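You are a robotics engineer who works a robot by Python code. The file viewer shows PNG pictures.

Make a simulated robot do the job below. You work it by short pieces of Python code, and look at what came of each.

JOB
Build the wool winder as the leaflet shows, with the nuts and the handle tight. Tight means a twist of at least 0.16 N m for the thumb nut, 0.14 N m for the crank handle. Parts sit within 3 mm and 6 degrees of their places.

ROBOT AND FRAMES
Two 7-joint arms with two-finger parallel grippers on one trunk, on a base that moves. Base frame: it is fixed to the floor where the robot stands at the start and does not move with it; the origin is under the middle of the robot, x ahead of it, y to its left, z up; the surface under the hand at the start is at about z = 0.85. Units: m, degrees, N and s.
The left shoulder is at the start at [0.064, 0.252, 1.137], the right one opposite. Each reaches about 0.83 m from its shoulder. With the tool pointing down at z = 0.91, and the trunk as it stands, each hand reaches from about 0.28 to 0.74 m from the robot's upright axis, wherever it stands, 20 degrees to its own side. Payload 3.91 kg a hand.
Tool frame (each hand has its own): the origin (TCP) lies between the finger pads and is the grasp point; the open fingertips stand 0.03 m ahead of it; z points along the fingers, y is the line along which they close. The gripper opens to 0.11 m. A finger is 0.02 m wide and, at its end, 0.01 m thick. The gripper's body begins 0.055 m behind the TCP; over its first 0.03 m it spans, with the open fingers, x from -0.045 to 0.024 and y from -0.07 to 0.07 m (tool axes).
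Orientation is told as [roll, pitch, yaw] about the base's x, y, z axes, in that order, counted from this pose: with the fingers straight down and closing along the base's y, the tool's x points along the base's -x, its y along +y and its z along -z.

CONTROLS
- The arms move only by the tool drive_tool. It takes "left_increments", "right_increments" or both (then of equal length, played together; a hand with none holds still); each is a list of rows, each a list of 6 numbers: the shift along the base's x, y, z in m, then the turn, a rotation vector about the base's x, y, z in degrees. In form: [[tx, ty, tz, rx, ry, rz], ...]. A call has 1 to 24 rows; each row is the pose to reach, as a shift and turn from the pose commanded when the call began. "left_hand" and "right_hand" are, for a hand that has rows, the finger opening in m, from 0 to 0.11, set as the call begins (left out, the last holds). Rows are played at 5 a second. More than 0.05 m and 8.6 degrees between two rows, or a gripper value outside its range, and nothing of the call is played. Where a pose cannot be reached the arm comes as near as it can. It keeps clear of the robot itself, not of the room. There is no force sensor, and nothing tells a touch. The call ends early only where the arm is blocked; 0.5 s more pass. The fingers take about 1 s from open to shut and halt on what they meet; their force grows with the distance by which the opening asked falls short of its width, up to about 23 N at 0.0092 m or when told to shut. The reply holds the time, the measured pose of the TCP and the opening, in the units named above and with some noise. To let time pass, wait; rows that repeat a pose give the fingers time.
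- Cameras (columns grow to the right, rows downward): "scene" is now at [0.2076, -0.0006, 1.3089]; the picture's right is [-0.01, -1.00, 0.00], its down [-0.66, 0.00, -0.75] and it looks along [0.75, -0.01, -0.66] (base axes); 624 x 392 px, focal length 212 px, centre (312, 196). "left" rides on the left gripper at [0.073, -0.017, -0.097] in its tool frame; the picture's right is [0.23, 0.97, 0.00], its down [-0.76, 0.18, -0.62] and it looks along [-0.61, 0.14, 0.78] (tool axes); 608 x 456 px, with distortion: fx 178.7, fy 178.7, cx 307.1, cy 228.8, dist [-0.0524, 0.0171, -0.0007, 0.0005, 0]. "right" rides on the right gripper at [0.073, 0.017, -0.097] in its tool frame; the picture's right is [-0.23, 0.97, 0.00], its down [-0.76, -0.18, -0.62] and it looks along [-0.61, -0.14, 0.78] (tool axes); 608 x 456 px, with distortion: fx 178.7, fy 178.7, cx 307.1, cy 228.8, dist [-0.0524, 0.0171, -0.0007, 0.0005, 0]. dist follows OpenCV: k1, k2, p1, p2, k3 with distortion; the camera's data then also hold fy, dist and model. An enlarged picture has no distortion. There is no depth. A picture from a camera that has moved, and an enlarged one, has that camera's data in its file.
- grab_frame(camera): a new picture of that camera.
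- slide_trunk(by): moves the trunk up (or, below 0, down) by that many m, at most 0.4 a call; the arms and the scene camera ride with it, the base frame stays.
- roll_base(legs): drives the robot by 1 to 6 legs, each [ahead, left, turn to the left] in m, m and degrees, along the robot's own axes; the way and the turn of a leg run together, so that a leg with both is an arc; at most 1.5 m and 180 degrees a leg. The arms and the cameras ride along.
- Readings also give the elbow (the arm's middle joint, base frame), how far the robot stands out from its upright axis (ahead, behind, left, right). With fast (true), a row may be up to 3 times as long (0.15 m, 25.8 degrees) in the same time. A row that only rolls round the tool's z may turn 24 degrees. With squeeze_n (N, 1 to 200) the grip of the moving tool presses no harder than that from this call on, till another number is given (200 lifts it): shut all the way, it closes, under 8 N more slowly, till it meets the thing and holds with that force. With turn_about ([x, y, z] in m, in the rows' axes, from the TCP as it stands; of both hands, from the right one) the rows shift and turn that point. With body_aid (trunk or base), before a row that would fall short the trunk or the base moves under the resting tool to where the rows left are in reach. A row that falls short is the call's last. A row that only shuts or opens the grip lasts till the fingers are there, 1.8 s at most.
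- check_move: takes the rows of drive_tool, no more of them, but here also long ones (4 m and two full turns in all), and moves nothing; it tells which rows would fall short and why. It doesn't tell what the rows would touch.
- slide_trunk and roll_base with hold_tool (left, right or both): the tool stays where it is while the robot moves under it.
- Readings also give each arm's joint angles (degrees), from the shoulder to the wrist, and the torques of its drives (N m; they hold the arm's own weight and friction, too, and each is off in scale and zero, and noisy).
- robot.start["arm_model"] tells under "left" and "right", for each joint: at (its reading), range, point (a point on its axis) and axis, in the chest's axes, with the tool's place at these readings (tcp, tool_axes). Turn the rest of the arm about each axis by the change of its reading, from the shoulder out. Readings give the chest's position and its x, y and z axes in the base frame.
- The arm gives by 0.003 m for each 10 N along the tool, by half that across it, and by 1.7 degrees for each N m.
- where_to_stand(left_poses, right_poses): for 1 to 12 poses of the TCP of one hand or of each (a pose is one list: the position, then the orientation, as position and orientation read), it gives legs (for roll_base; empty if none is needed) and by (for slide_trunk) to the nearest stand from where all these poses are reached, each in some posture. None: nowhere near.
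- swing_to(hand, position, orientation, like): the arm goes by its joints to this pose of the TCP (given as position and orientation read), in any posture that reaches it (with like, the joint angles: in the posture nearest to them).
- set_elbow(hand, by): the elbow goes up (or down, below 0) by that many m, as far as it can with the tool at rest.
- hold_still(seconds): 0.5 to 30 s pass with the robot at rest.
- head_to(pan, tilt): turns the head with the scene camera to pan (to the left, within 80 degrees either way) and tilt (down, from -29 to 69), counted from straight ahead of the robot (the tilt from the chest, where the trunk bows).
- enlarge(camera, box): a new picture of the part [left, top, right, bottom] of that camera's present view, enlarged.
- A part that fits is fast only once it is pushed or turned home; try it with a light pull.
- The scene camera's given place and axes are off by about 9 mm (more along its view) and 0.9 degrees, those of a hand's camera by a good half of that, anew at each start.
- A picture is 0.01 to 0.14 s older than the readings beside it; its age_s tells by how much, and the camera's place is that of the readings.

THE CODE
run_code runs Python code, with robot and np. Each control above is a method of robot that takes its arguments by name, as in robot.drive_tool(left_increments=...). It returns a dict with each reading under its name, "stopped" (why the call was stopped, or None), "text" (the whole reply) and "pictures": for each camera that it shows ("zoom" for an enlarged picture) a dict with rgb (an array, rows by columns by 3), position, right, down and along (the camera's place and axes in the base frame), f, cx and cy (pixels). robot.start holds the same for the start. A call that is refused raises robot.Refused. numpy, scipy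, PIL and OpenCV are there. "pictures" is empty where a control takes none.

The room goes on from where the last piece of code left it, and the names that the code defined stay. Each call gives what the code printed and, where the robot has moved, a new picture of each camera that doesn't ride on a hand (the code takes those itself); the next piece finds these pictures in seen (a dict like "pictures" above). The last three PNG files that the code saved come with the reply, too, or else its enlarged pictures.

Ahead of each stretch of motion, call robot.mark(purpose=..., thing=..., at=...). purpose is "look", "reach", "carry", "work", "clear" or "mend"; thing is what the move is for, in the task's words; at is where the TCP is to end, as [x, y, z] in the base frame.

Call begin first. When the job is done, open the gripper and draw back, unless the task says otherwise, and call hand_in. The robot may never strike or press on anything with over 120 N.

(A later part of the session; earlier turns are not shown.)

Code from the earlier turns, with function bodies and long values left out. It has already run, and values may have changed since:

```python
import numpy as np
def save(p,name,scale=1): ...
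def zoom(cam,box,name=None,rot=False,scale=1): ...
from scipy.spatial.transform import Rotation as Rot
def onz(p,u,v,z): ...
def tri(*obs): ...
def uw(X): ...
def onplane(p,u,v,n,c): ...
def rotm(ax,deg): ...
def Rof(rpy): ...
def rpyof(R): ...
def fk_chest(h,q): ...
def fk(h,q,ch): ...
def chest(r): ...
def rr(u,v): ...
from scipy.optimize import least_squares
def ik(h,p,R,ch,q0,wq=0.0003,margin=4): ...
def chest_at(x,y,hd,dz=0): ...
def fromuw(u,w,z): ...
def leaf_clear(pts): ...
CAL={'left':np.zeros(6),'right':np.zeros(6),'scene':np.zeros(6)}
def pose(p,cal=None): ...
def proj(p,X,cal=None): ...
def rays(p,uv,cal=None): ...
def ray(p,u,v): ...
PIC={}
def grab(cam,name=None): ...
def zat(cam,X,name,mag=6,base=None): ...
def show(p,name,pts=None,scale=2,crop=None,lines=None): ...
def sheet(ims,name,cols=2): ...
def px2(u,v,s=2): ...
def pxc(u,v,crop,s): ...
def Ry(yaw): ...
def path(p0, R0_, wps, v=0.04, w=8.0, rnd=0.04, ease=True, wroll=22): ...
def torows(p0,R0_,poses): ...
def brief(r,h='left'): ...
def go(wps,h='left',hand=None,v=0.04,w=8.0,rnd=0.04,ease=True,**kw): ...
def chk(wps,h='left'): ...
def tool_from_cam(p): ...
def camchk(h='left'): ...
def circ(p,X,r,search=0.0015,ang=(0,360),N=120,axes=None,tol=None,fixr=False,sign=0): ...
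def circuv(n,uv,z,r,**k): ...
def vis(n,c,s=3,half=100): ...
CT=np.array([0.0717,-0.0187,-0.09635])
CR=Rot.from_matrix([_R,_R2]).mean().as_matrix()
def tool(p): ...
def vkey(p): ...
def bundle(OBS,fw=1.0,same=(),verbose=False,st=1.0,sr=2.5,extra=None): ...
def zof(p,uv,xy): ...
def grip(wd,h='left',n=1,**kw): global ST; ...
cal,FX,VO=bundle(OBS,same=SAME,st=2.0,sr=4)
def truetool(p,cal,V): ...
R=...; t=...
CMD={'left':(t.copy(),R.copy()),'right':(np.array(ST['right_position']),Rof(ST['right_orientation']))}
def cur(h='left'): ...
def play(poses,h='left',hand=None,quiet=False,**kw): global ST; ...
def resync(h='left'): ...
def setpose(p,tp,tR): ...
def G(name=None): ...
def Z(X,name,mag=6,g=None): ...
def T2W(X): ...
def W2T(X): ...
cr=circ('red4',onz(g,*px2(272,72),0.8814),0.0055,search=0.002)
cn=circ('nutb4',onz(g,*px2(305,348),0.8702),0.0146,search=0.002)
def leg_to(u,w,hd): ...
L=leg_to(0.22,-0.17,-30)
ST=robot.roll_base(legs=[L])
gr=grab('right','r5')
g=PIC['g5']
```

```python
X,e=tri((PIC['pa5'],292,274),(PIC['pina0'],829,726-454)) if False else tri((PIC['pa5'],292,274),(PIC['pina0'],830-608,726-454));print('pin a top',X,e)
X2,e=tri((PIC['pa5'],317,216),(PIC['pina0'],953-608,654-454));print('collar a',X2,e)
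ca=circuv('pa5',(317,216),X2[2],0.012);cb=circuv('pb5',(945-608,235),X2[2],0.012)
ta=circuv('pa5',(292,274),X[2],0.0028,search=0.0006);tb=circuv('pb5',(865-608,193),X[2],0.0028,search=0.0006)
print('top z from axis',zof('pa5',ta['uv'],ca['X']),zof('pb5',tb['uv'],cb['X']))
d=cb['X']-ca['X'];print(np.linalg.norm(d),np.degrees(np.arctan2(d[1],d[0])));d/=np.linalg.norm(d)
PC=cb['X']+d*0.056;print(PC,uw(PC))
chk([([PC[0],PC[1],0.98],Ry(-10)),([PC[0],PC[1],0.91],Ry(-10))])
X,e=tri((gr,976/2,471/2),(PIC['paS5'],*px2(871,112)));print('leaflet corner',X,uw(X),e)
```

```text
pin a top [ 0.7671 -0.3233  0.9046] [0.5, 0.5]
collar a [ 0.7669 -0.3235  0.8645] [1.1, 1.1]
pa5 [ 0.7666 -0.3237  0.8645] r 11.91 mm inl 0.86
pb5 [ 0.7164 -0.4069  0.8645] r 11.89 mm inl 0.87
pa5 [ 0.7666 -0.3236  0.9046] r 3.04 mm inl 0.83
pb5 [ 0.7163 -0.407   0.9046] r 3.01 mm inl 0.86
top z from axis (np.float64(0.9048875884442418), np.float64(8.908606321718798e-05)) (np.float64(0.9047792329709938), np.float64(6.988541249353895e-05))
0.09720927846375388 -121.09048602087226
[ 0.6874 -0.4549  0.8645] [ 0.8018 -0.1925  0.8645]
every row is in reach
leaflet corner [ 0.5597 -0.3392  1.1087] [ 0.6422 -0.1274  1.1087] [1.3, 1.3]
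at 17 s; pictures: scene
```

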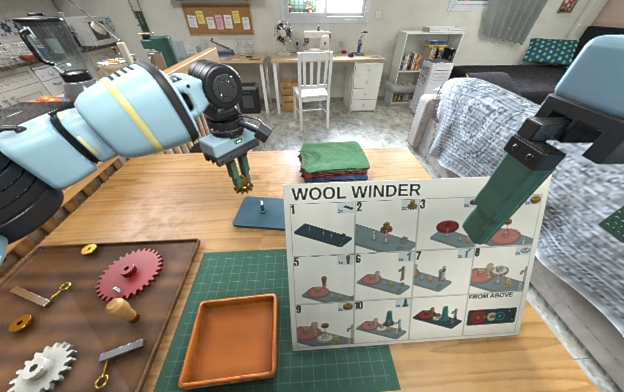

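```python
ql=np.array(ST['left_joint angles'])
BOARD=np.array([fromuw(0.487+0.155*a,-0.127-0.42*b,0.85+0.26*a) for a in np.linspace(0,1,20) for b in np.linspace(0,1,40)])
def leaf_clear(pts):
    s=np.linspace(0,1,15)
    ax=(pts[5]-pts[4])/np.linalg.norm(pts[5]-pts[4])
    segs=[(pts[1],pts[3],0.06),(pts[3],pts[5]-0.10*ax,0.062),(pts[5]-0.1*ax,pts[5],0.045),(pts[5],pts[6]+(pts[6]-pts[5])*0.8,0.05)]
    return min(np.min(np.linalg.norm((a+np.outer(s,b-a))[:,None]-BOARD[None],axis=2))-r for a,b,r in segs)
PA=ca['X'];PB=cb['X'];DL=d.copy();DN=np.array([-DL[1],DL[0],0])  # DL along the plate, DN across (away from the robot)
T=dict(red=([0.71,0,0.90],[0,0,-20]),nutb=([0.8235,0.1,0.89],[0,0,-20]),cone=([0.677,0.262,0.95],[0,0,-20]),white=([0.568,0.11,0.90],[0,0,-20]),handle=([0.61,-0.02,0.92],[0,0,-20]),
 a=([*PA[:2],0.92],[0,0,-30]),b=([*PB[:2],0.92],[0,0,-30]),c=([*PC[:2],0.91],[0,0,-30]),c_hi=([*PC[:2],1.0],[0,0,-30]))
for (u,w,hd) in [(0.184,-0.128,-25),(0.18,-0.128,-40),(0.18,-0.128,-47),(0.18,-0.128,-55),(0.18,-0.18,-45),(0.16,-0.15,-55)]:
    B_=fromuw(u,w,0);ch=chest_at(B_[0],B_[1],hd);print(u,w,hd)
    for n,(p,o) in T.items():
        q,e=ik('left',np.array(p),Rof(o),ch,ql);pts=fk('left',q,ch)[2]
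        print('  ',n,np.round(q),round(e,1),'elbow',uw(pts[3]),'leaf',round(leaf_clear(pts),3))
```

```text
0.184 -0.128 -25
   red [111.  74. -91. 109.  86. -84.  40.] 0.0 elbow [0.4155 0.4183 1.1222] leaf 0.321
   nutb [109.  70. -89.  76.  89. -83.  12.] 0.0 elbow [0.4351 0.4075 1.1168] leaf 0.356
   cone [118. 105. -90. 101.  90. -91.   1.] 0.0 elbow [0.2392 0.4524 1.1341] leaf 0.356
   white [111. 106. -95. 136.  83. -82.  36.] 0.0 elbow [0.2333 0.4519 1.1385] leaf 0.356
   handle [112.  79. -90. 131.  86. -87.  57.] 0.0 elbow [0.3881 0.4307 1.1281] leaf 0.267
   a [113.  17. -88.  59.  87. -89.  36.] 0.0 elbow [0.598 0.16  1.117] leaf 0.136
   b [114.   4. -88.  51.  87. -89.  42.] 0.0 elbow [0.5988 0.085  1.1173] leaf 0.062
   c [113.  -5. -89.  41.  86. -88.  42.] 0.0 elbow [0.588  0.0299 1.1131] leaf 0.015
   c_hi [121.  -6. -86.  40.  89. -96.  41.] 0.0 elbow [0.5872 0.0274 1.1602] leaf 0.037
0.18 -0.128 -40
   red [113. 100. -95. 119.  86. -82.  39.] 0.0 elbow [0.413  0.4117 1.135 ] leaf 0.299
   nutb [112.  95. -95.  86.  91. -80.  11.] 0.0 elbow [0.4371 0.404  1.1327] leaf 0.299
   cone [118. 129. -90. 103.  89. -92.  -6.] 0.0 elbow [0.2448 0.4142 1.1312] leaf 0.299
   white [110. 134. -98. 140.  84. -79.  26.] 1.3 elbow [0.2151 0.4049 1.1549] leaf 0.299
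   handle [114. 106. -93. 140.  86. -85.  54.] 0.1 elbow [0.376  0.4197 1.1369] leaf 0.267
   a [112.  44. -88.  81.  87. -89.  47.] 0.0 elbow [0.6391 0.1994 1.1172] leaf 0.154
   b [113.  32. -88.  77.  87. -89.  55.] 0.0 elbow [0.6554 0.1281 1.1156] leaf 0.089
   c [112.  23. -88.  71.  86. -88.  58.] 0.0 elbow [0.6572 0.08   1.1107] leaf 0.056
   c_hi [119.  23. -84.  71.  90. -97.  58.] 0.0 elbow [0.6576 0.0779 1.1528] leaf 0.071
0.18 -0.128 -47
   red [113. 112. -96. 122.  86. -81.  37.] 0.0 elbow [0.406  0.3998 1.1381] leaf 0.27
   nutb [115. 107. -98.  89.  91. -80.   9.] 0.0 elbow [0.4364 0.3931 1.1336] leaf 0.27
   cone [121. 139. -89. 101.  88. -94. -11.] 0.0 elbow [0.2517 0.3896 1.1199] leaf 0.27
   white [ 61. 143. -90. 140.  95. -36.  21.] 3.2 elbow [0.3264 0.3339 1.3396] leaf 0.27
   handle [ 90. 120. -79. 140.  92. -73.  48.] 7.9 elbow [0.3778 0.3965 1.2028] leaf 0.27
   a [112.  57. -88.  90.  87. -88.  50.] 0.0 elbow [0.6529 0.2096 1.1197] leaf 0.157
   b [112.  44. -88.  86.  87. -89.  59.] 0.0 elbow [0.6759 0.1392 1.1164] leaf 0.096
   c [112.  36. -88.  82.  86. -88.  63.] 0.0 elbow [0.6821 0.0918 1.1111] leaf 0.068
   c_hi [119.  35. -84.  81.  91. -98.  63.] 0.0 elbow [0.6828 0.0895 1.1495] leaf 0.082
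0.18 -0.128 -55
   red [114. 127. -97. 124.  86. -81.  32.] 0.0 elbow [0.3947 0.3785 1.14  ] leaf 0.237
   nutb [ 117.  120. -100.   90.   90.  -81.    5.] 0.0 elbow [0.4353 0.3736 1.1299] leaf 0.237
   cone [  58.  143. -106.   98.  149.  -44.  -45.] 0.0 elbow [0.3939 0.3048 1.3447] leaf 0.237
   white [ 32. 143. -99. 137. 160.  -7. -42.] 12.3 elbow [0.4828 0.2431 1.3821] leaf 0.237
   handle [ 63. 138. -76. 140. 104. -46.  34.] 12.5 elbow [0.411  0.3186 1.3238] leaf 0.237
   a [112.  71. -89.  98.  88. -87.  52.] 0.0 elbow [0.6624 0.2158 1.1252] leaf 0.157
   b [112.  58. -88.  96.  87. -88.  63.] 0.0 elbow [0.6932 0.147  1.1196] leaf 0.102
   c [111.  50. -88.  92.  86. -88.  67.] 0.0 elbow [0.7043 0.1001 1.1134] leaf 0.078
   c_hi [119.  49. -83.  91.  91. -98.  67.] 0.0 elbow [0.7053 0.0975 1.1465] leaf 0.091
0.18 -0.18 -45
   red [114. 113. -96. 115.  87. -81.  27.] 0.0 elbow [0.384  0.3557 1.1371] leaf 0.25
   nutb [115. 104. -99.  79.  93. -80.  -0.] 0.0 elbow [0.4373 0.3446 1.1326] leaf 0.25
   cone [120. 133. -89.  89.  88. -93. -19.] 0.0 elbow [0.2665 0.3494 1.1236] leaf 0.25
   white [ 77. 143. -94. 132.  97. -48.  10.] 0.0 elbow [0.2628 0.3087 1.2915] leaf 0.25
   handle [115. 124. -95. 137.  86. -85.  39.] 0.0 elbow [0.3227 0.3578 1.1375] leaf 0.25
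   a [112.  60. -88.  90.  88. -88.  45.] 0.0 elbow [0.6308 0.1924 1.121 ] leaf 0.151
   b [112.  49. -88.  89.  87. -89.  56.] 0.0 elbow [0.6589 0.1301 1.1173] leaf 0.09
   c [112.  41. -88.  86.  86. -88.  60.] 0.0 elbow [0.6699 0.0864 1.1118] leaf 0.063
   c_hi [119.  40. -84.  86.  91. -98.  60.] 0.0 elbow [0.671  0.084  1.1481] leaf 0.077
0.16 -0.15 -55
   red [115. 125. -97. 117.  87. -81.  27.] 0.0 elbow [0.3841 0.3558 1.1376] leaf 0.24
   nutb [ 117.  116. -100.   81.   91.  -81.    0.] 0.0 elbow [0.4364 0.347  1.1289] leaf 0.24
   cone [  81.  143. -100.   91.  122.  -61.  -28.] 0.0 elbow [0.3163 0.3237 1.2756] leaf 0.24
   white [ 35. 143. -99. 132. 160. -12. -42.] 6.9 elbow [0.4525 0.2284 1.3804] leaf 0.24
   handle [115. 136. -95. 139.  86. -85.  38.] 0.0 elbow [0.3211 0.3553 1.1377] leaf 0.24
   a [112.  72. -89.  94.  88. -87.  47.] 0.0 elbow [0.6392 0.1991 1.1257] leaf 0.154
   b [112.  60. -88.  93.  87. -88.  58.] 0.0 elbow [0.6696 0.1359 1.1205] leaf 0.094
   c [111.  52. -88.  90.  87. -88.  63.] 0.0 elbow [0.6818 0.0916 1.1145] leaf 0.068
   c_hi [119.  52. -83.  89.  91. -98.  63.] 0.0 elbow [0.6828 0.089  1.1465] leaf 0.082
at 17 s; pictures: none, as the robot has not moved
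```

```python
L=leg_to(0.175,-0.145,-39);print(L)
ST=robot.roll_base(legs=[L]);print(ST['text'])
resync();g=G('g6');show(g,'a.png')
Z(PA+[0,0,0.02],'pa6',6,g);Z(PB+[0,0,0.02],'pb6',6,g);Z(PC+[0,0,0.01],'pc6',6,g);Z(PC+DL*0.1,'so6',3,g)
sheet([show(n,None,scale=1) for n in ['pa6','pb6','pc6','so6']],'b.png')
```

```text
[-0.005304852758002947, -0.018666115175322504, -13.7]
clock: 18.3
left_position: [0.6958, -0.4447, 1.0195]
left_orientation: [0.4, 0.1, 16.4]
left_width: 0.0167
left_joint angles: [120.9, 24.7, -84.0, 69.7, 91.0, -98.9, 100.3]
left_joint torques: [21.07, 0.28, 9.73, -0.02, -0.01, -0.02, 0.06]
left_elbow: [0.6325, -0.1449, 1.1615]
right_position: [0.2372, -0.5412, 1.1996]
right_orientation: [0.0, 0.0, -38.7]
right_width: 0.1099
right_joint angles: [137.2, 43.5, -60.5, 123.0, -50.4, 115.1, -87.2]
right_joint torques: [11.83, -1.0, 5.65, -3.19, 0.03, -0.04, -0.02]
right_elbow: [0.0612, -0.7462, 1.2409]
trunk travel left (down, up): [-0.4, 0.114]
robot x, y, heading: [0.1145, -0.1957, -38.7]
stands out: [0.671, 0.291, 0.436, 0.538]
chest position: [0.1483, -0.2266, 1.1464]
chest axes: [[0.6978, -0.5572, -0.4501], [0.6241, 0.7813, 0.0003], [0.3515, -0.2811, 0.893]]
head pan, tilt: [-0.4, 41.6]
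sync [ 0.6958 -0.4444  1.0201] [ 0.36  0.04 16.41]
at 18 s; pictures: scene, a.png, b.png
```

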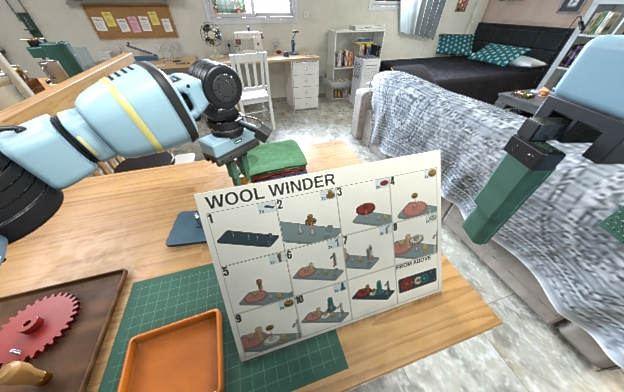

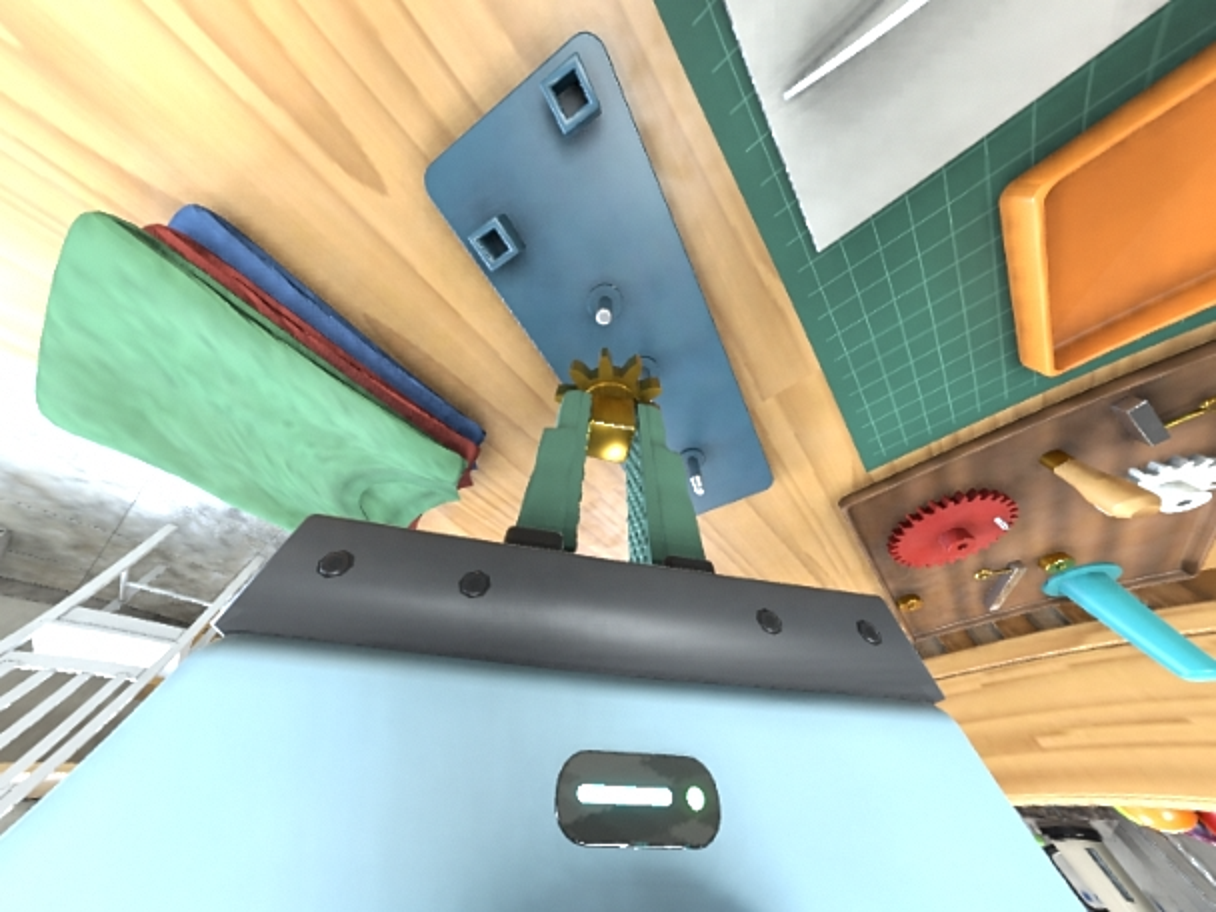

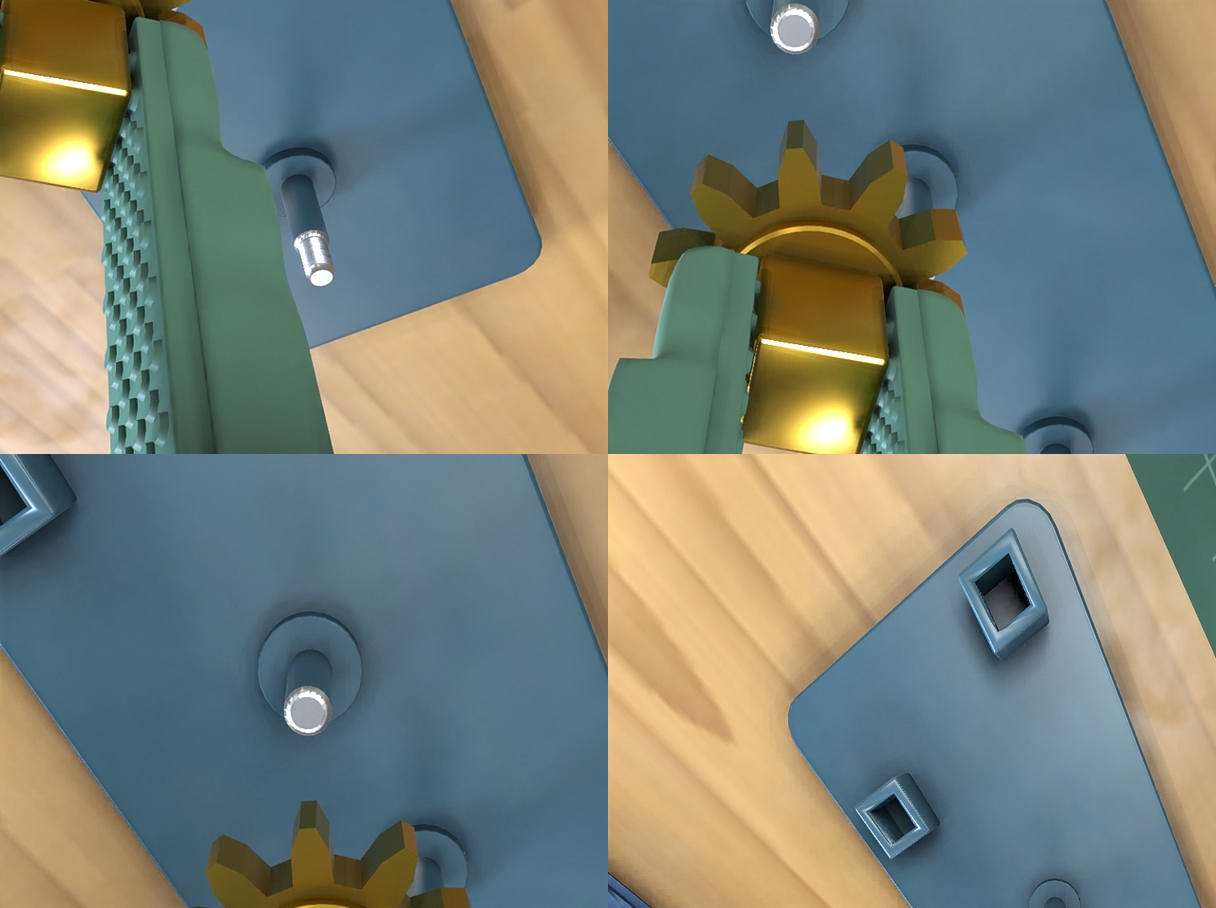

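```python
Z((286,48),'sn6',6,g);Z((247,120),'sf6',6,g)
cc=circuv('pc6',(310,667-454),0.8645,0.012);tc=circuv('pc6',(308,712-454),0.893,0.0035,search=0.0006);ca6=circuv('pa6',(298,181),0.8645,0.012);ta6=circuv('pa6',(321,276),0.9047,0.003,search=0.0006)
print(zof('pc6',tc['uv'],cc['X']),zof('pa6',ta6['uv'],ca6['X']))
sheet([vis('pc6',cc,3,100),vis('pc6',tc,6,50),vis('pa6',ca6,3,100),vis('pa6',ta6,6,50)],'a.png')
sheet([show('sn6',None,scale=2,crop=(150,50,450,400)),show('sf6',None,scale=2,crop=(150,50,450,400))],'b.png')
Z(T2W([0,0,0.03]),'held6',6,g);show('held6','c.png')
```

```text
pc6 [ 0.6869 -0.4541  0.8645] r 11.90 mm inl 0.87
pc6 [ 0.6873 -0.4539  0.893 ] r 4.25 mm inl 0.78
pa6 [ 0.7662 -0.3213  0.8645] r 11.50 mm inl 0.61
pa6 [ 0.7667 -0.3211  0.9047] r 3.01 mm inl 1.00
(np.float64(0.8944391318717703), np.float64(2.3663814646565795e-05)) (np.float64(0.9052023063178433), np.float64(0.00019367384189576174))
at 18 s; pictures: a.png, b.png, c.png
```

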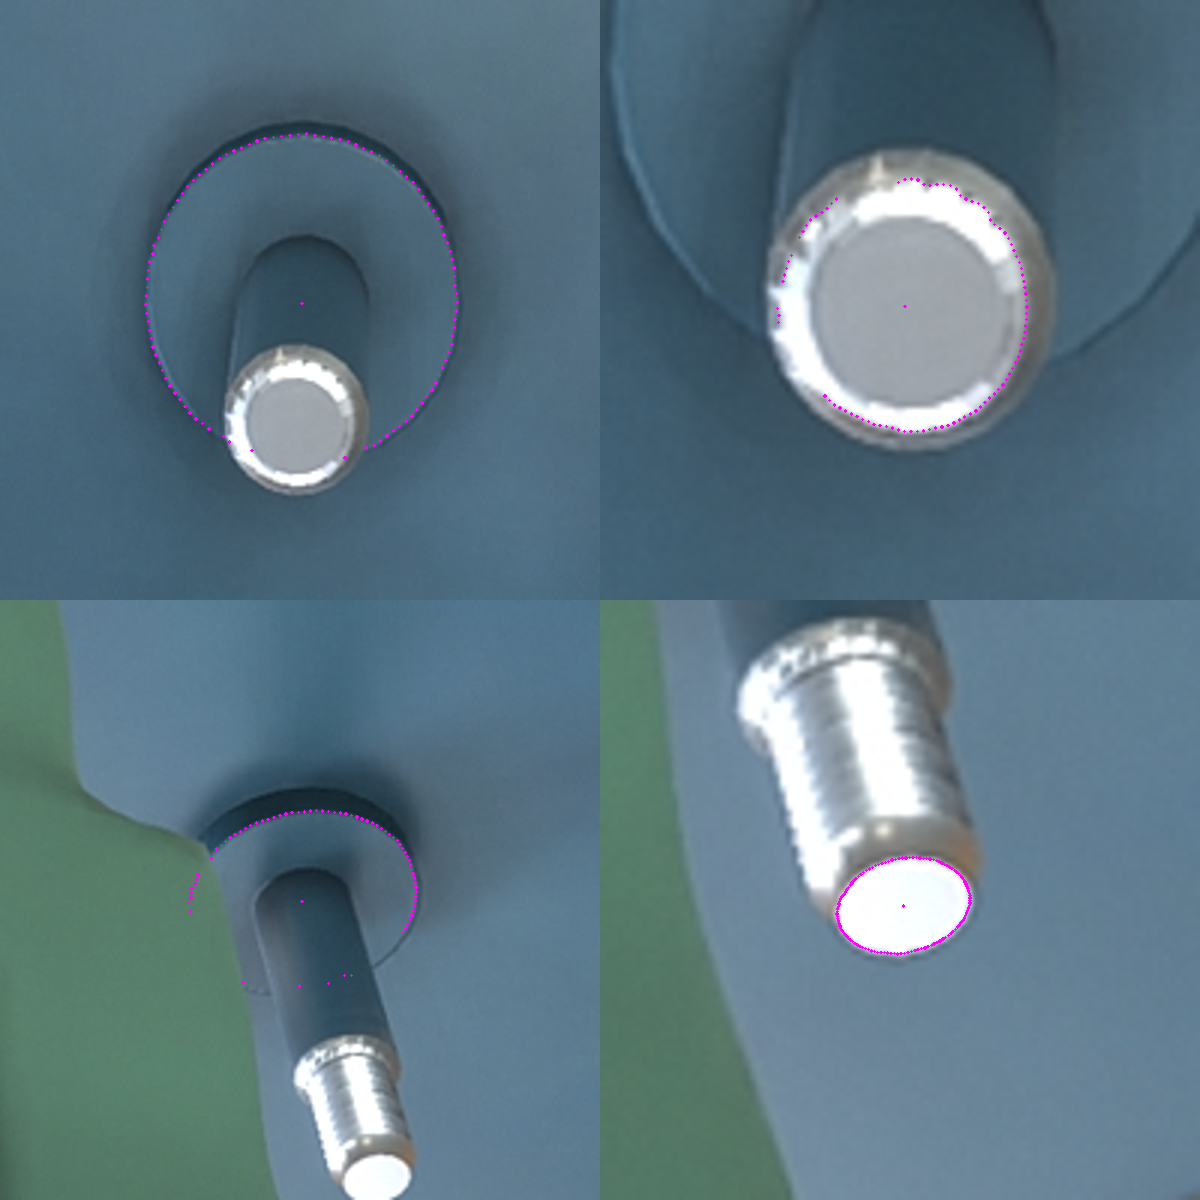

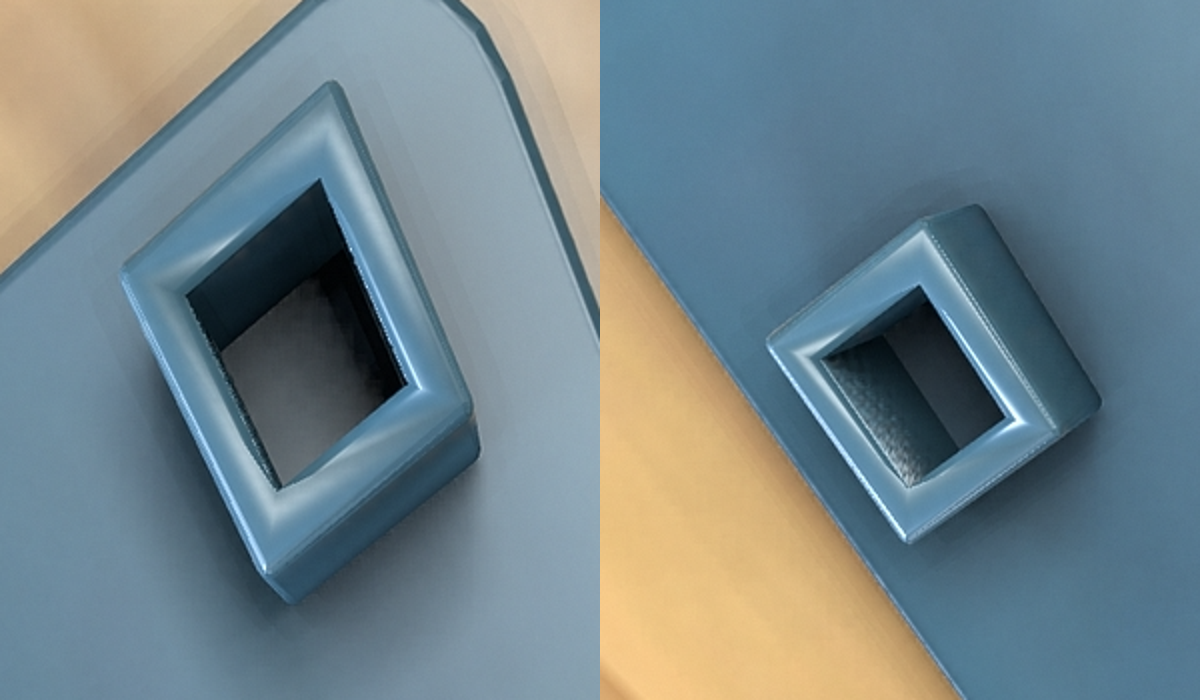

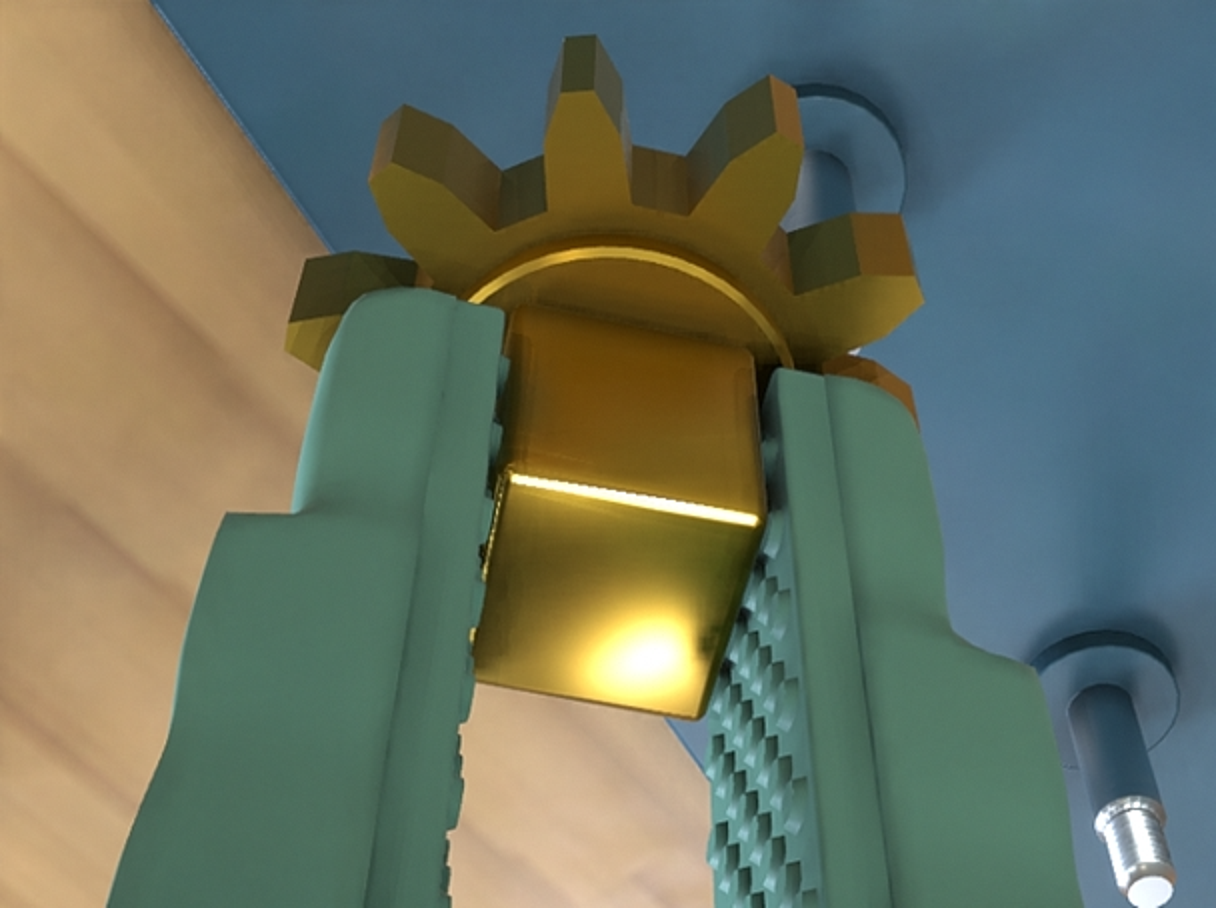

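```python
def ontool(p,uv,z):
    if isinstance(p,str): p=PIC[p]
    tp,tR=tool(p);o,d=ray(p,*uv);o=tR.T@(o-tp);d=tR.T@d;return o+d*(z-o[2])/d[2]
a=[ontool('held6',px2(*uv),0.0128) for uv in [(508,471),(762,521),(700,721)]];print(np.array(a),(a[0]+a[2])/2)
tips=np.array([ontool('held6',px2(*uv),0.037)[:2] for uv in [(286,338),(380,173),(577,91),(791,140),(918,288)]])
f=least_squares(lambda c:(np.linalg.norm(tips-c[:2],axis=1)-c[2])*1000,[0,0,0.0235]);print('tips',f.x,f.fun,np.degrees(np.arctan2(*(tips-f.x[:2]).T[::-1])))
tc=circuv('pc6',(308,712-454),0.8945,0.0035,search=0.0003)
POBS=[('pa5','ta',*ta['uv']),('pb5','tb',*tb['uv']),('pa5','ca',*ca['uv']),('pb5','cb',*cb['uv']),('pa6','ta',*ta6['uv']),('pc6','cc',*cc['uv']),('pc6','tc',*tc['uv'])]
for k,uv in enumerate([(320,178),(408,385),(279,492),(187,294)]): POBS.append(('sn6','sn%d'%k,*pxc(*uv,(150,50),2)))
for k,uv in enumerate([(320,284),(407,419),(308,487),(219,359)]): POBS.append(('sf6','sf%d'%k,*pxc(*uv,(150,50),2)))
for zz in [0.878,0.882]:
    s=np.array([onz(PIC[o[0]],o[2],o[3],zz) for o in POBS if o[1][0]=='s']);print(s[:4].mean(0),s[4:].mean(0),np.linalg.norm(s[0]-s[1]),np.linalg.norm(s[1]-s[2]))
PC=cc['X']
HP=np.array([0.0007,-0.0002,0.0468])
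def place(X,H,R): return np.array(X)-R@np.array(H)
R=Ry(-31)
go([(place([PC[0],PC[1],0.93],HP,R),Ry(-24)),(place([PC[0],PC[1],0.9005],HP,R),R)],v=0.025)
g=G('g7');show(g,'a.png')
for n,X in dict(pa7=PA+[0,0,0.02],pb7=PB+[0,0,0.02],sn7=s[:4].mean(0),sf7=s[4:].mean(0)).items(): Z(X,n,6,g)
sheet([show(n,None,scale=1) for n in ['pa7','pb7','sn7','sf7']],'b.png')
```

```text
[[ 0.0084 -0.0079  0.0128]
 [ 0.0085  0.0079  0.0128]
 [-0.0076  0.0081  0.0128]] [0.0004 0.0001 0.0128]
tips [ 0.0006 -0.0002  0.0233] [ 0.0421 -0.0837  0.0404  0.0287 -0.0275] [-90.485  -54.1291 -17.9712  18.1623  53.6953]
pc6 [ 0.6874 -0.4538  0.8945] r 3.65 mm inl 0.58
[ 0.6068 -0.5166  0.878 ] [ 0.6862 -0.5284  0.878 ] 0.013224331703779192 0.012923452402189789
[ 0.6071 -0.516   0.882 ] [ 0.6852 -0.5276  0.882 ] 0.013001783682322153 0.012705967781648855
t 20.3 stopped None | pos [0.6883, -0.4541, 0.9472] rpy [-0.1, -0.1, -31.1] w 0.0167 
   q [115.3, 24.4, -86.4, 71.7, 87.6, -92.2, 54.8] tau [20.68, 0.21, 10.26, 0.01, 0.08, -0.04, 0.05] elbow [0.6488 0.0772 1.1257] chest z 1.1428
   read-cmd mm [ 0.7  0.2 -0.1]
at 20 s; pictures: scene, a.png, b.png
```

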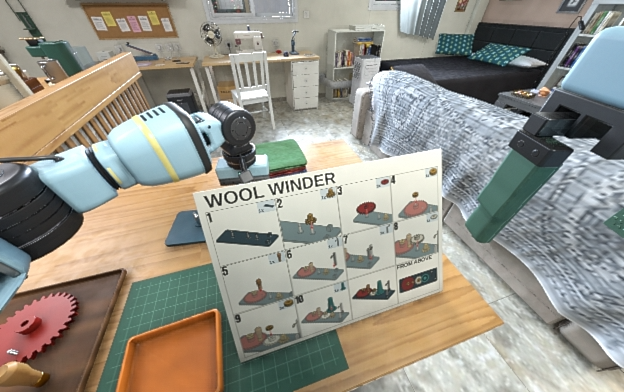

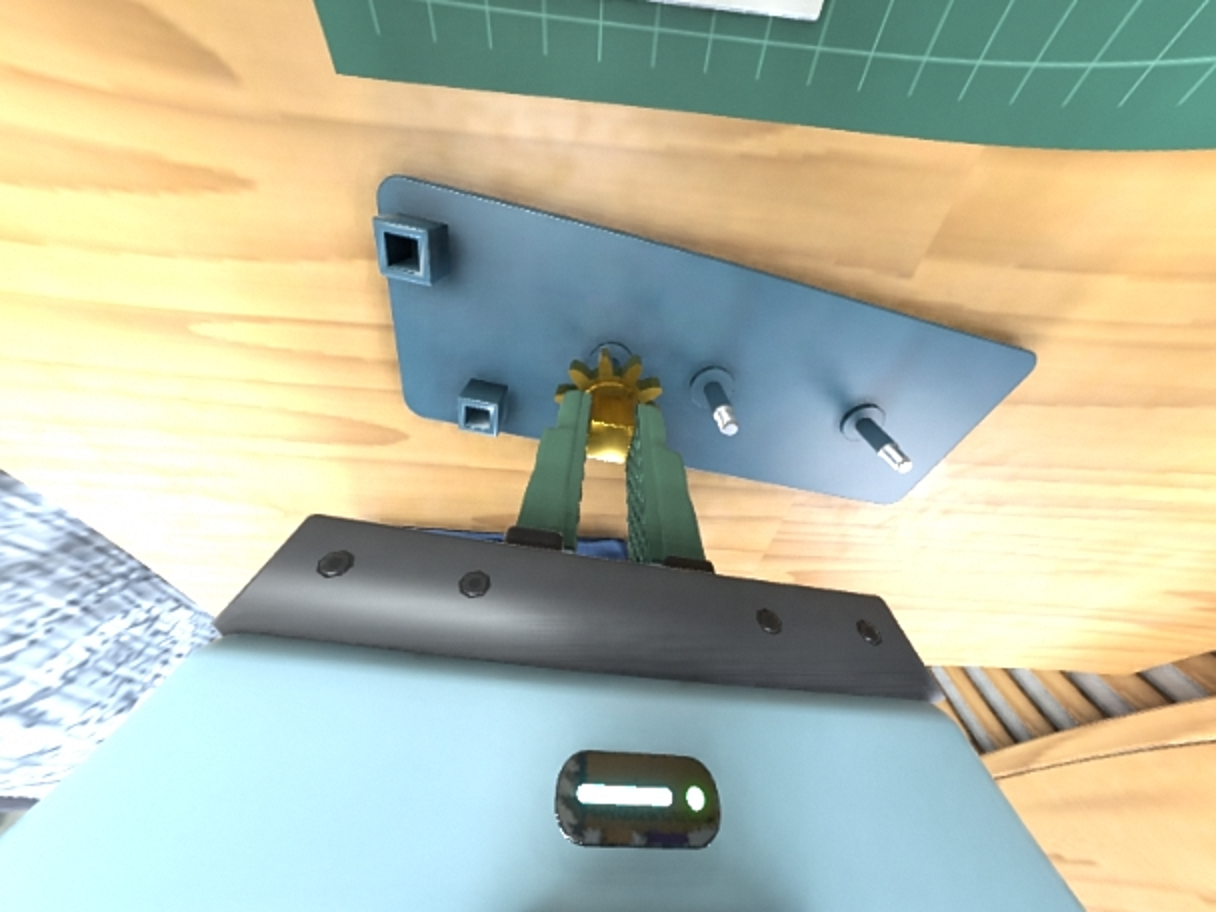

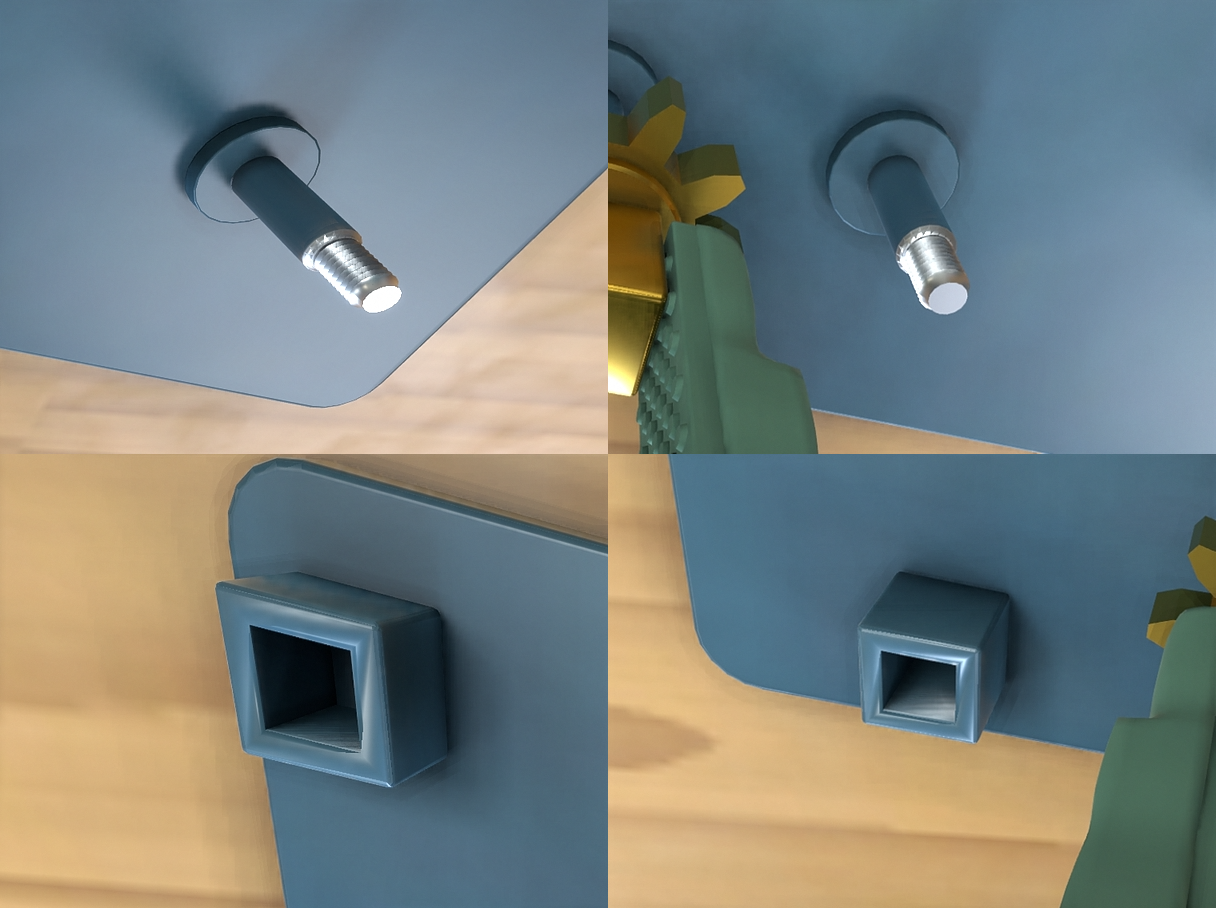

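```python
a7=circuv('pa7',(381,299),0.905,0.003,search=0.0005);b7=circuv('pb7',(948-608,298),0.905,0.003,search=0.0005)
ca7=circuv('pa7',(255,174),0.8645,0.012,search=0.001);cb7=circuv('pb7',(896-608,177),0.8645,0.012,search=0.001)
Z(PC+[0,0,0.0],'pc7',6,g)
sheet([vis('pa7',a7,6,50),vis('pb7',b7,6,50),vis('pa7',ca7,3,100),vis('pb7',cb7,3,100)],'a.png')
sheet([show('sn7',None,scale=4,crop=(230,160,380,310)),show('sf7',None,scale=4,crop=(240,160,390,310))],'b.png')
show('pc7','c.png',pts=proj(PIC['pc7'],PC+0.0119*np.c_[np.cos(np.arange(0,6.28,0.1)),np.sin(np.arange(0,6.28,0.1)),np.zeros(63)]))
```

```text
pa7 [ 0.7677 -0.3212  0.905 ] r 3.06 mm inl 1.00
pb7 [ 0.7173 -0.405   0.905 ] r 2.99 mm inl 0.92
pa7 [ 0.7677 -0.3211  0.8645] r 11.68 mm inl 0.70
pb7 [ 0.7174 -0.4051  0.8645] r 11.97 mm inl 0.88
at 20 s; pictures: a.png, b.png, c.png
```

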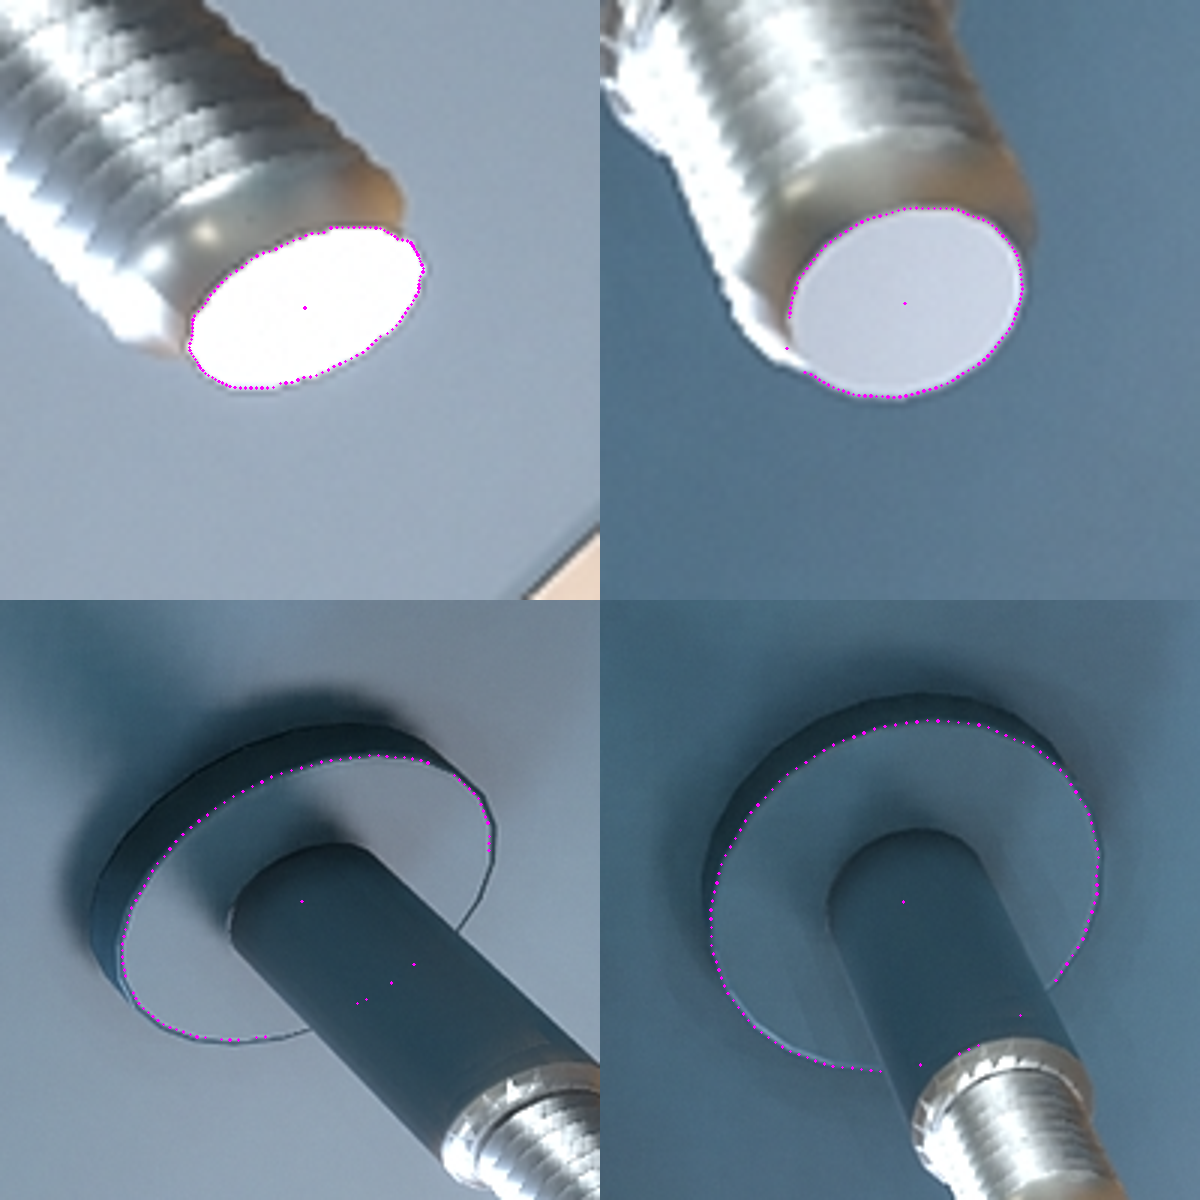

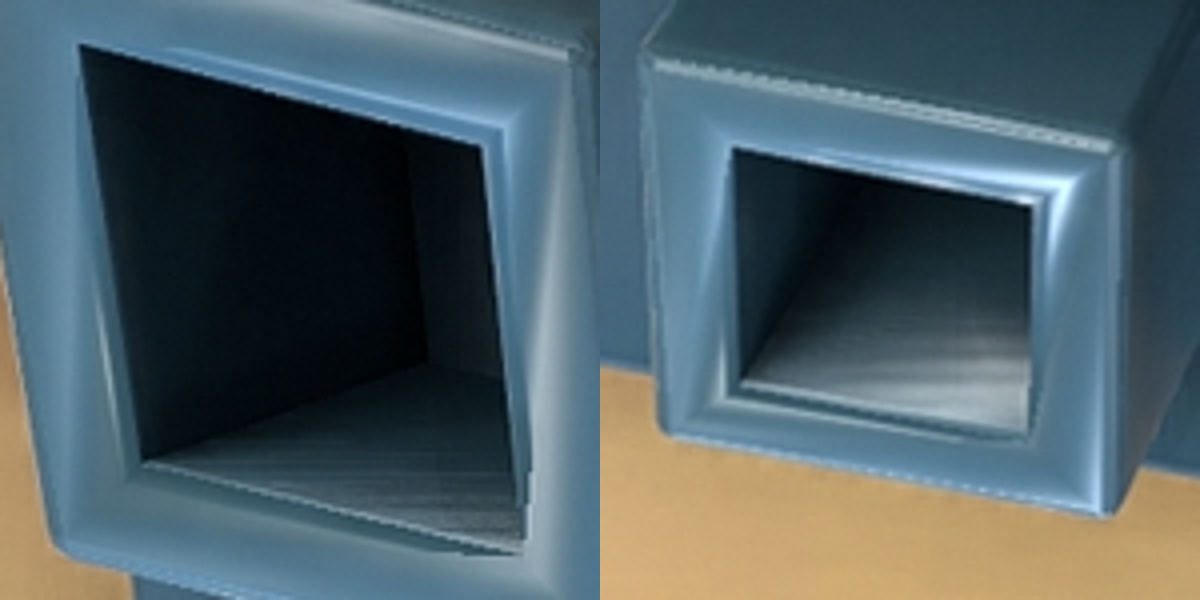

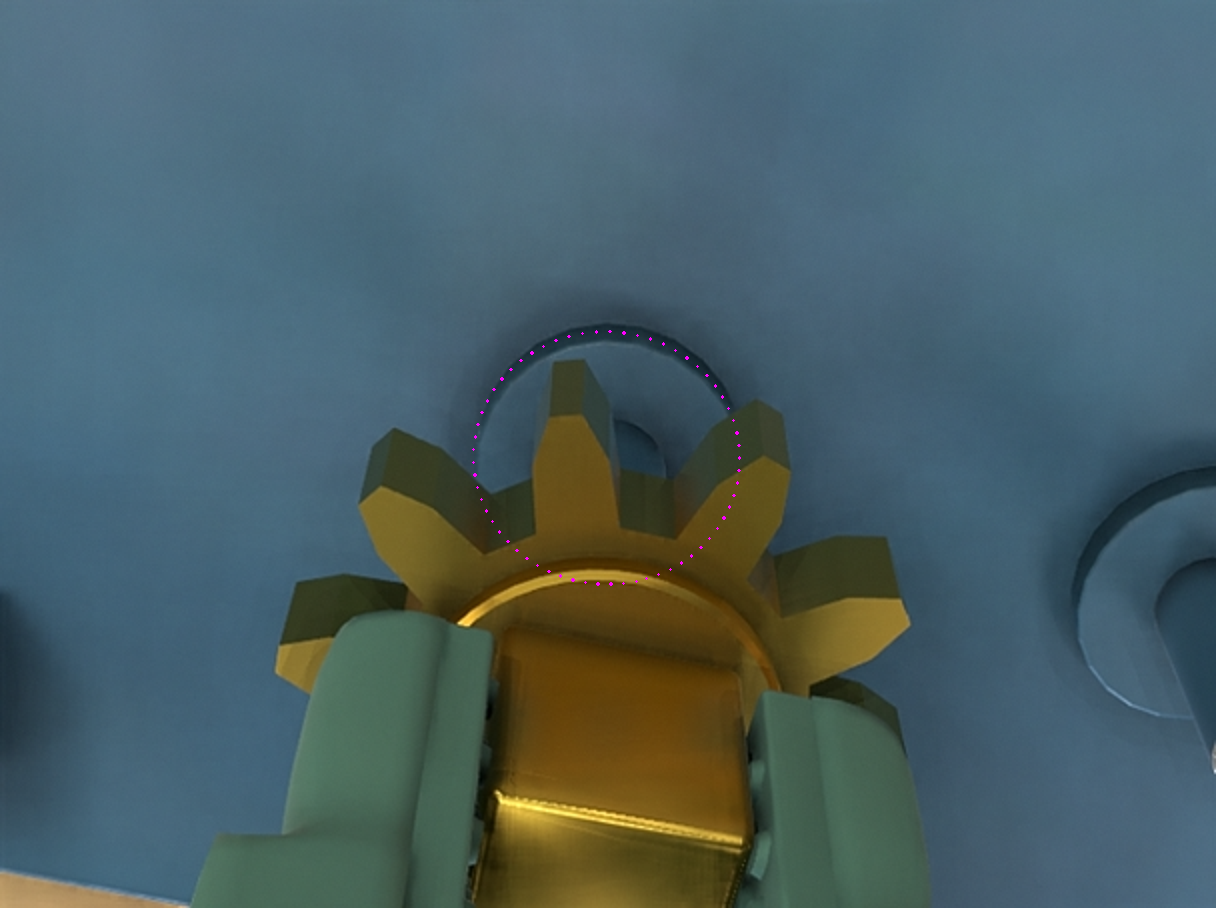

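```python
POBS+=[('pa7','ta',*a7['uv']),('pb7','tb',*b7['uv']),('pb7','cb',*cb7['uv']),('pa7','ca',*ca7['uv'],0.4)]
S6={o[1]:onz(PIC[o[0]],o[2],o[3],0.88) for o in POBS if o[1][0]=='s'}
for n,crop,uvs in [('sn7',(230,160),[(79,43),(480,147),(528,556),(141,464)]),('sf7',(240,160),[(133,147),(432,207),(429,444),(139,388)])]:
    for uv in uvs:
        q=pxc(*uv,crop,4);X=onz(PIC[n],*q,0.88);k=min(S6,key=lambda k:np.linalg.norm(S6[k]-X));POBS.append((n,k,*q,0.7));print(k,(X-S6[k])*1000)
for k in S6: print(k,(S6[k]-PC)@DL,(S6[k]-PC)@DN)
SG={k:(np.sign((S6[k]-np.mean([S6[j] for j in S6 if j[:2]==k[:2]],0))@DL),np.sign((S6[k]-np.mean([S6[j] for j in S6 if j[:2]==k[:2]],0))@DN)) for k in S6}
def model(d):
    ab,bc,s,t,hw,h1,h2,h3=d
    M=dict(ca=[0,0,0],cb=[ab,0,0],cc=[ab+bc,0,0],ta=[0,0,h1],tb=[ab,0,h1],tc=[ab+bc,0,h2])
    for k,(i,j) in SG.items(): M[k]=[ab+bc+s+i*hw,(t if k[1]=='f' else -t)+j*hw,h3]
    M['sf']=[ab+bc+s,t,h3];M['sn']=[ab+bc+s,-t,h3]
    return {k:np.array(v,float) for k,v in M.items()}
def resid(obs,Xw,V,cal):
    p=PIC[obs[0]];tp,tR=tool(p);o,d=rays(p,[obs[2],obs[3]],cal);d=d[0]
    dR=Rot.from_rotvec(V[3:]).as_matrix();o=tp+V[:3]+dR@(o-tp);d=dR@d;v=Xw-o
    return (v-d*(v@d))*1000,np.linalg.norm(v)
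views=['5','6','7']
def f(x,rep=False):
    x=x*1e-3;M=model(x[4:12]);Rp=rotm([0,0,1],np.degrees(x[3]));V=x[12:].reshape(-1,6);res=[]
    for o in POBS:
        e,L=resid(o,x[:3]+Rp@M[o[1]],V[views.index(o[0][-1])],CAL['left']);res+=list(e/(0.5*L)*(o[4] if len(o)>4 else 1))
        if rep: print(o[0],o[1],e.round(2))
    return np.r_[res,(V[:,:3]*1000/0.9).ravel(),(V[:,3:]*1000/4).ravel()]
x0=np.r_[PA,np.radians(-121.1),0.0975,0.0575,0.095,0.04,0.0064,0.0405,0.03,0.016,np.zeros(18)]*1000
s=least_squares(f,x0,loss='soft_l1',f_scale=2);f(s.x,True)
print(s.x[:3],np.degrees(s.x[3]/1000),'dims',s.x[4:12].round(2));print(s.x[12:].reshape(-1,6).round(2))
print('sd',np.sqrt(np.diag(np.linalg.inv(s.jac.T@s.jac)))[4:12].round(2))
DIM=s.x[4:12]*1e-3;PM=model(DIM);PLATE=(s.x[:3]*1e-3,np.degrees(s.x[3]/1000));V7=s.x[-6:]*1e-3
def PW(k): return PLATE[0]+rotm([0,0,1],PLATE[1])@(PM[k] if isinstance(k,str) else np.array(k))
tp,tR=CMD['left'];tt=tp+V7[:3];tRR=Rot.from_rotvec(V7[3:]).as_matrix()@tR
print('true tool',tt,rpyof(tRR),'pinion bottom - pin top (mm)',(tt+tRR@HP-PW('tc'))*1000)
```

```text
sn0 [ 0.9815 -1.4334  0.    ]
sn1 [ 0.941  -1.5138  0.    ]
sn2 [ 1.2255 -1.429   0.    ]
sn3 [ 1.2189 -1.6163  0.    ]
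sf0 [ 1.4882 -1.4616  0.    ]
sf1 [ 1.4097 -1.6118  0.    ]
sf2 [ 1.719  -1.3877  0.    ]
sf3 [ 1.5399 -1.3958  0.    ]
sn0 0.10114706418089728 -0.042793993160369935
sn1 0.08803401697220993 -0.042777411121501026
sn2 0.08796664136552738 -0.029962878150395052
sn3 0.1011271055791685 -0.02996555226245173
sf0 0.07040675125386502 0.03061345473922713
sf1 0.057212872446020704 0.03064654859180045
sf2 0.057456736364290426 0.04359043113382645
sf3 0.07052351323077032 0.043691332367727216
pa5 ta [-0.17 -0.24 -0.09]
pb5 tb [ 0.05  0.15 -0.04]
pa5 ca [0.1  0.24 0.06]
pb5 cb [ 0.04 -0.21  0.06]
pa6 ta [0.   0.16 0.03]
pc6 cc [ 0.27  2.21 -0.86]
pc6 tc [-5.69 -6.44  0.01]
sn6 sn0 [ 0.13 -0.42  0.33]
sn6 sn1 [-3.45 -0.2  -0.04]
sn6 sn2 [ 0.6   3.91 -2.9 ]
sn6 sn3 [ 4.02  3.98 -3.01]
sf6 sf0 [ 0.12 -4.27  3.94]
sf6 sf1 [-1.92 -6.51  4.46]
sf6 sf2 [-1.09 -0.87  0.15]
sf6 sf3 [ 0.62  1.38 -1.01]
pa7 ta [-0.28 -0.03 -0.36]
pb7 tb [  1.15 -11.19   2.33]
pb7 cb [0.09 0.13 0.05]
pa7 ca [-5.25 10.76 -1.79]
sn7 sn0 [-0.87 -0.78  0.74]
sn7 sn1 [-3.42  0.03 -0.33]
sn7 sn2 [ 0.6   3.22 -3.01]
sn7 sn3 [ 3.07  2.74 -2.55]
sf7 sf0 [ 0.19 -3.13  3.88]
sf7 sf1 [-1.54 -4.47  3.71]
sf7 sf2 [-0.28 -0.08 -0.15]
sf7 sf3 [ 1.59  1.34 -0.43]
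[ 776.4968 -336.4617  843.8343] -109.00273467369381 dims [ 99.7   63.18 117.57  65.43  10.11  39.45  10.05  -3.09]
[[   0.44  -16.77  -15.74   -4.32   -5.33  209.73]
 [  -5.98   56.54    1.67 -508.63 -156.01  -21.29]
 [   1.86   -0.01    0.59 -270.57 -138.45   -3.59]]
sd [1.82 2.18 3.79 1.58 0.33 0.89 1.   1.17]
true tool [ 0.6895 -0.4543  0.9479] [ -9.3845 -14.7357 -29.9911] pinion bottom - pin top (mm) [-28.3069  23.8681  49.2062]
at 20 s; pictures: none, as the robot has not moved
```

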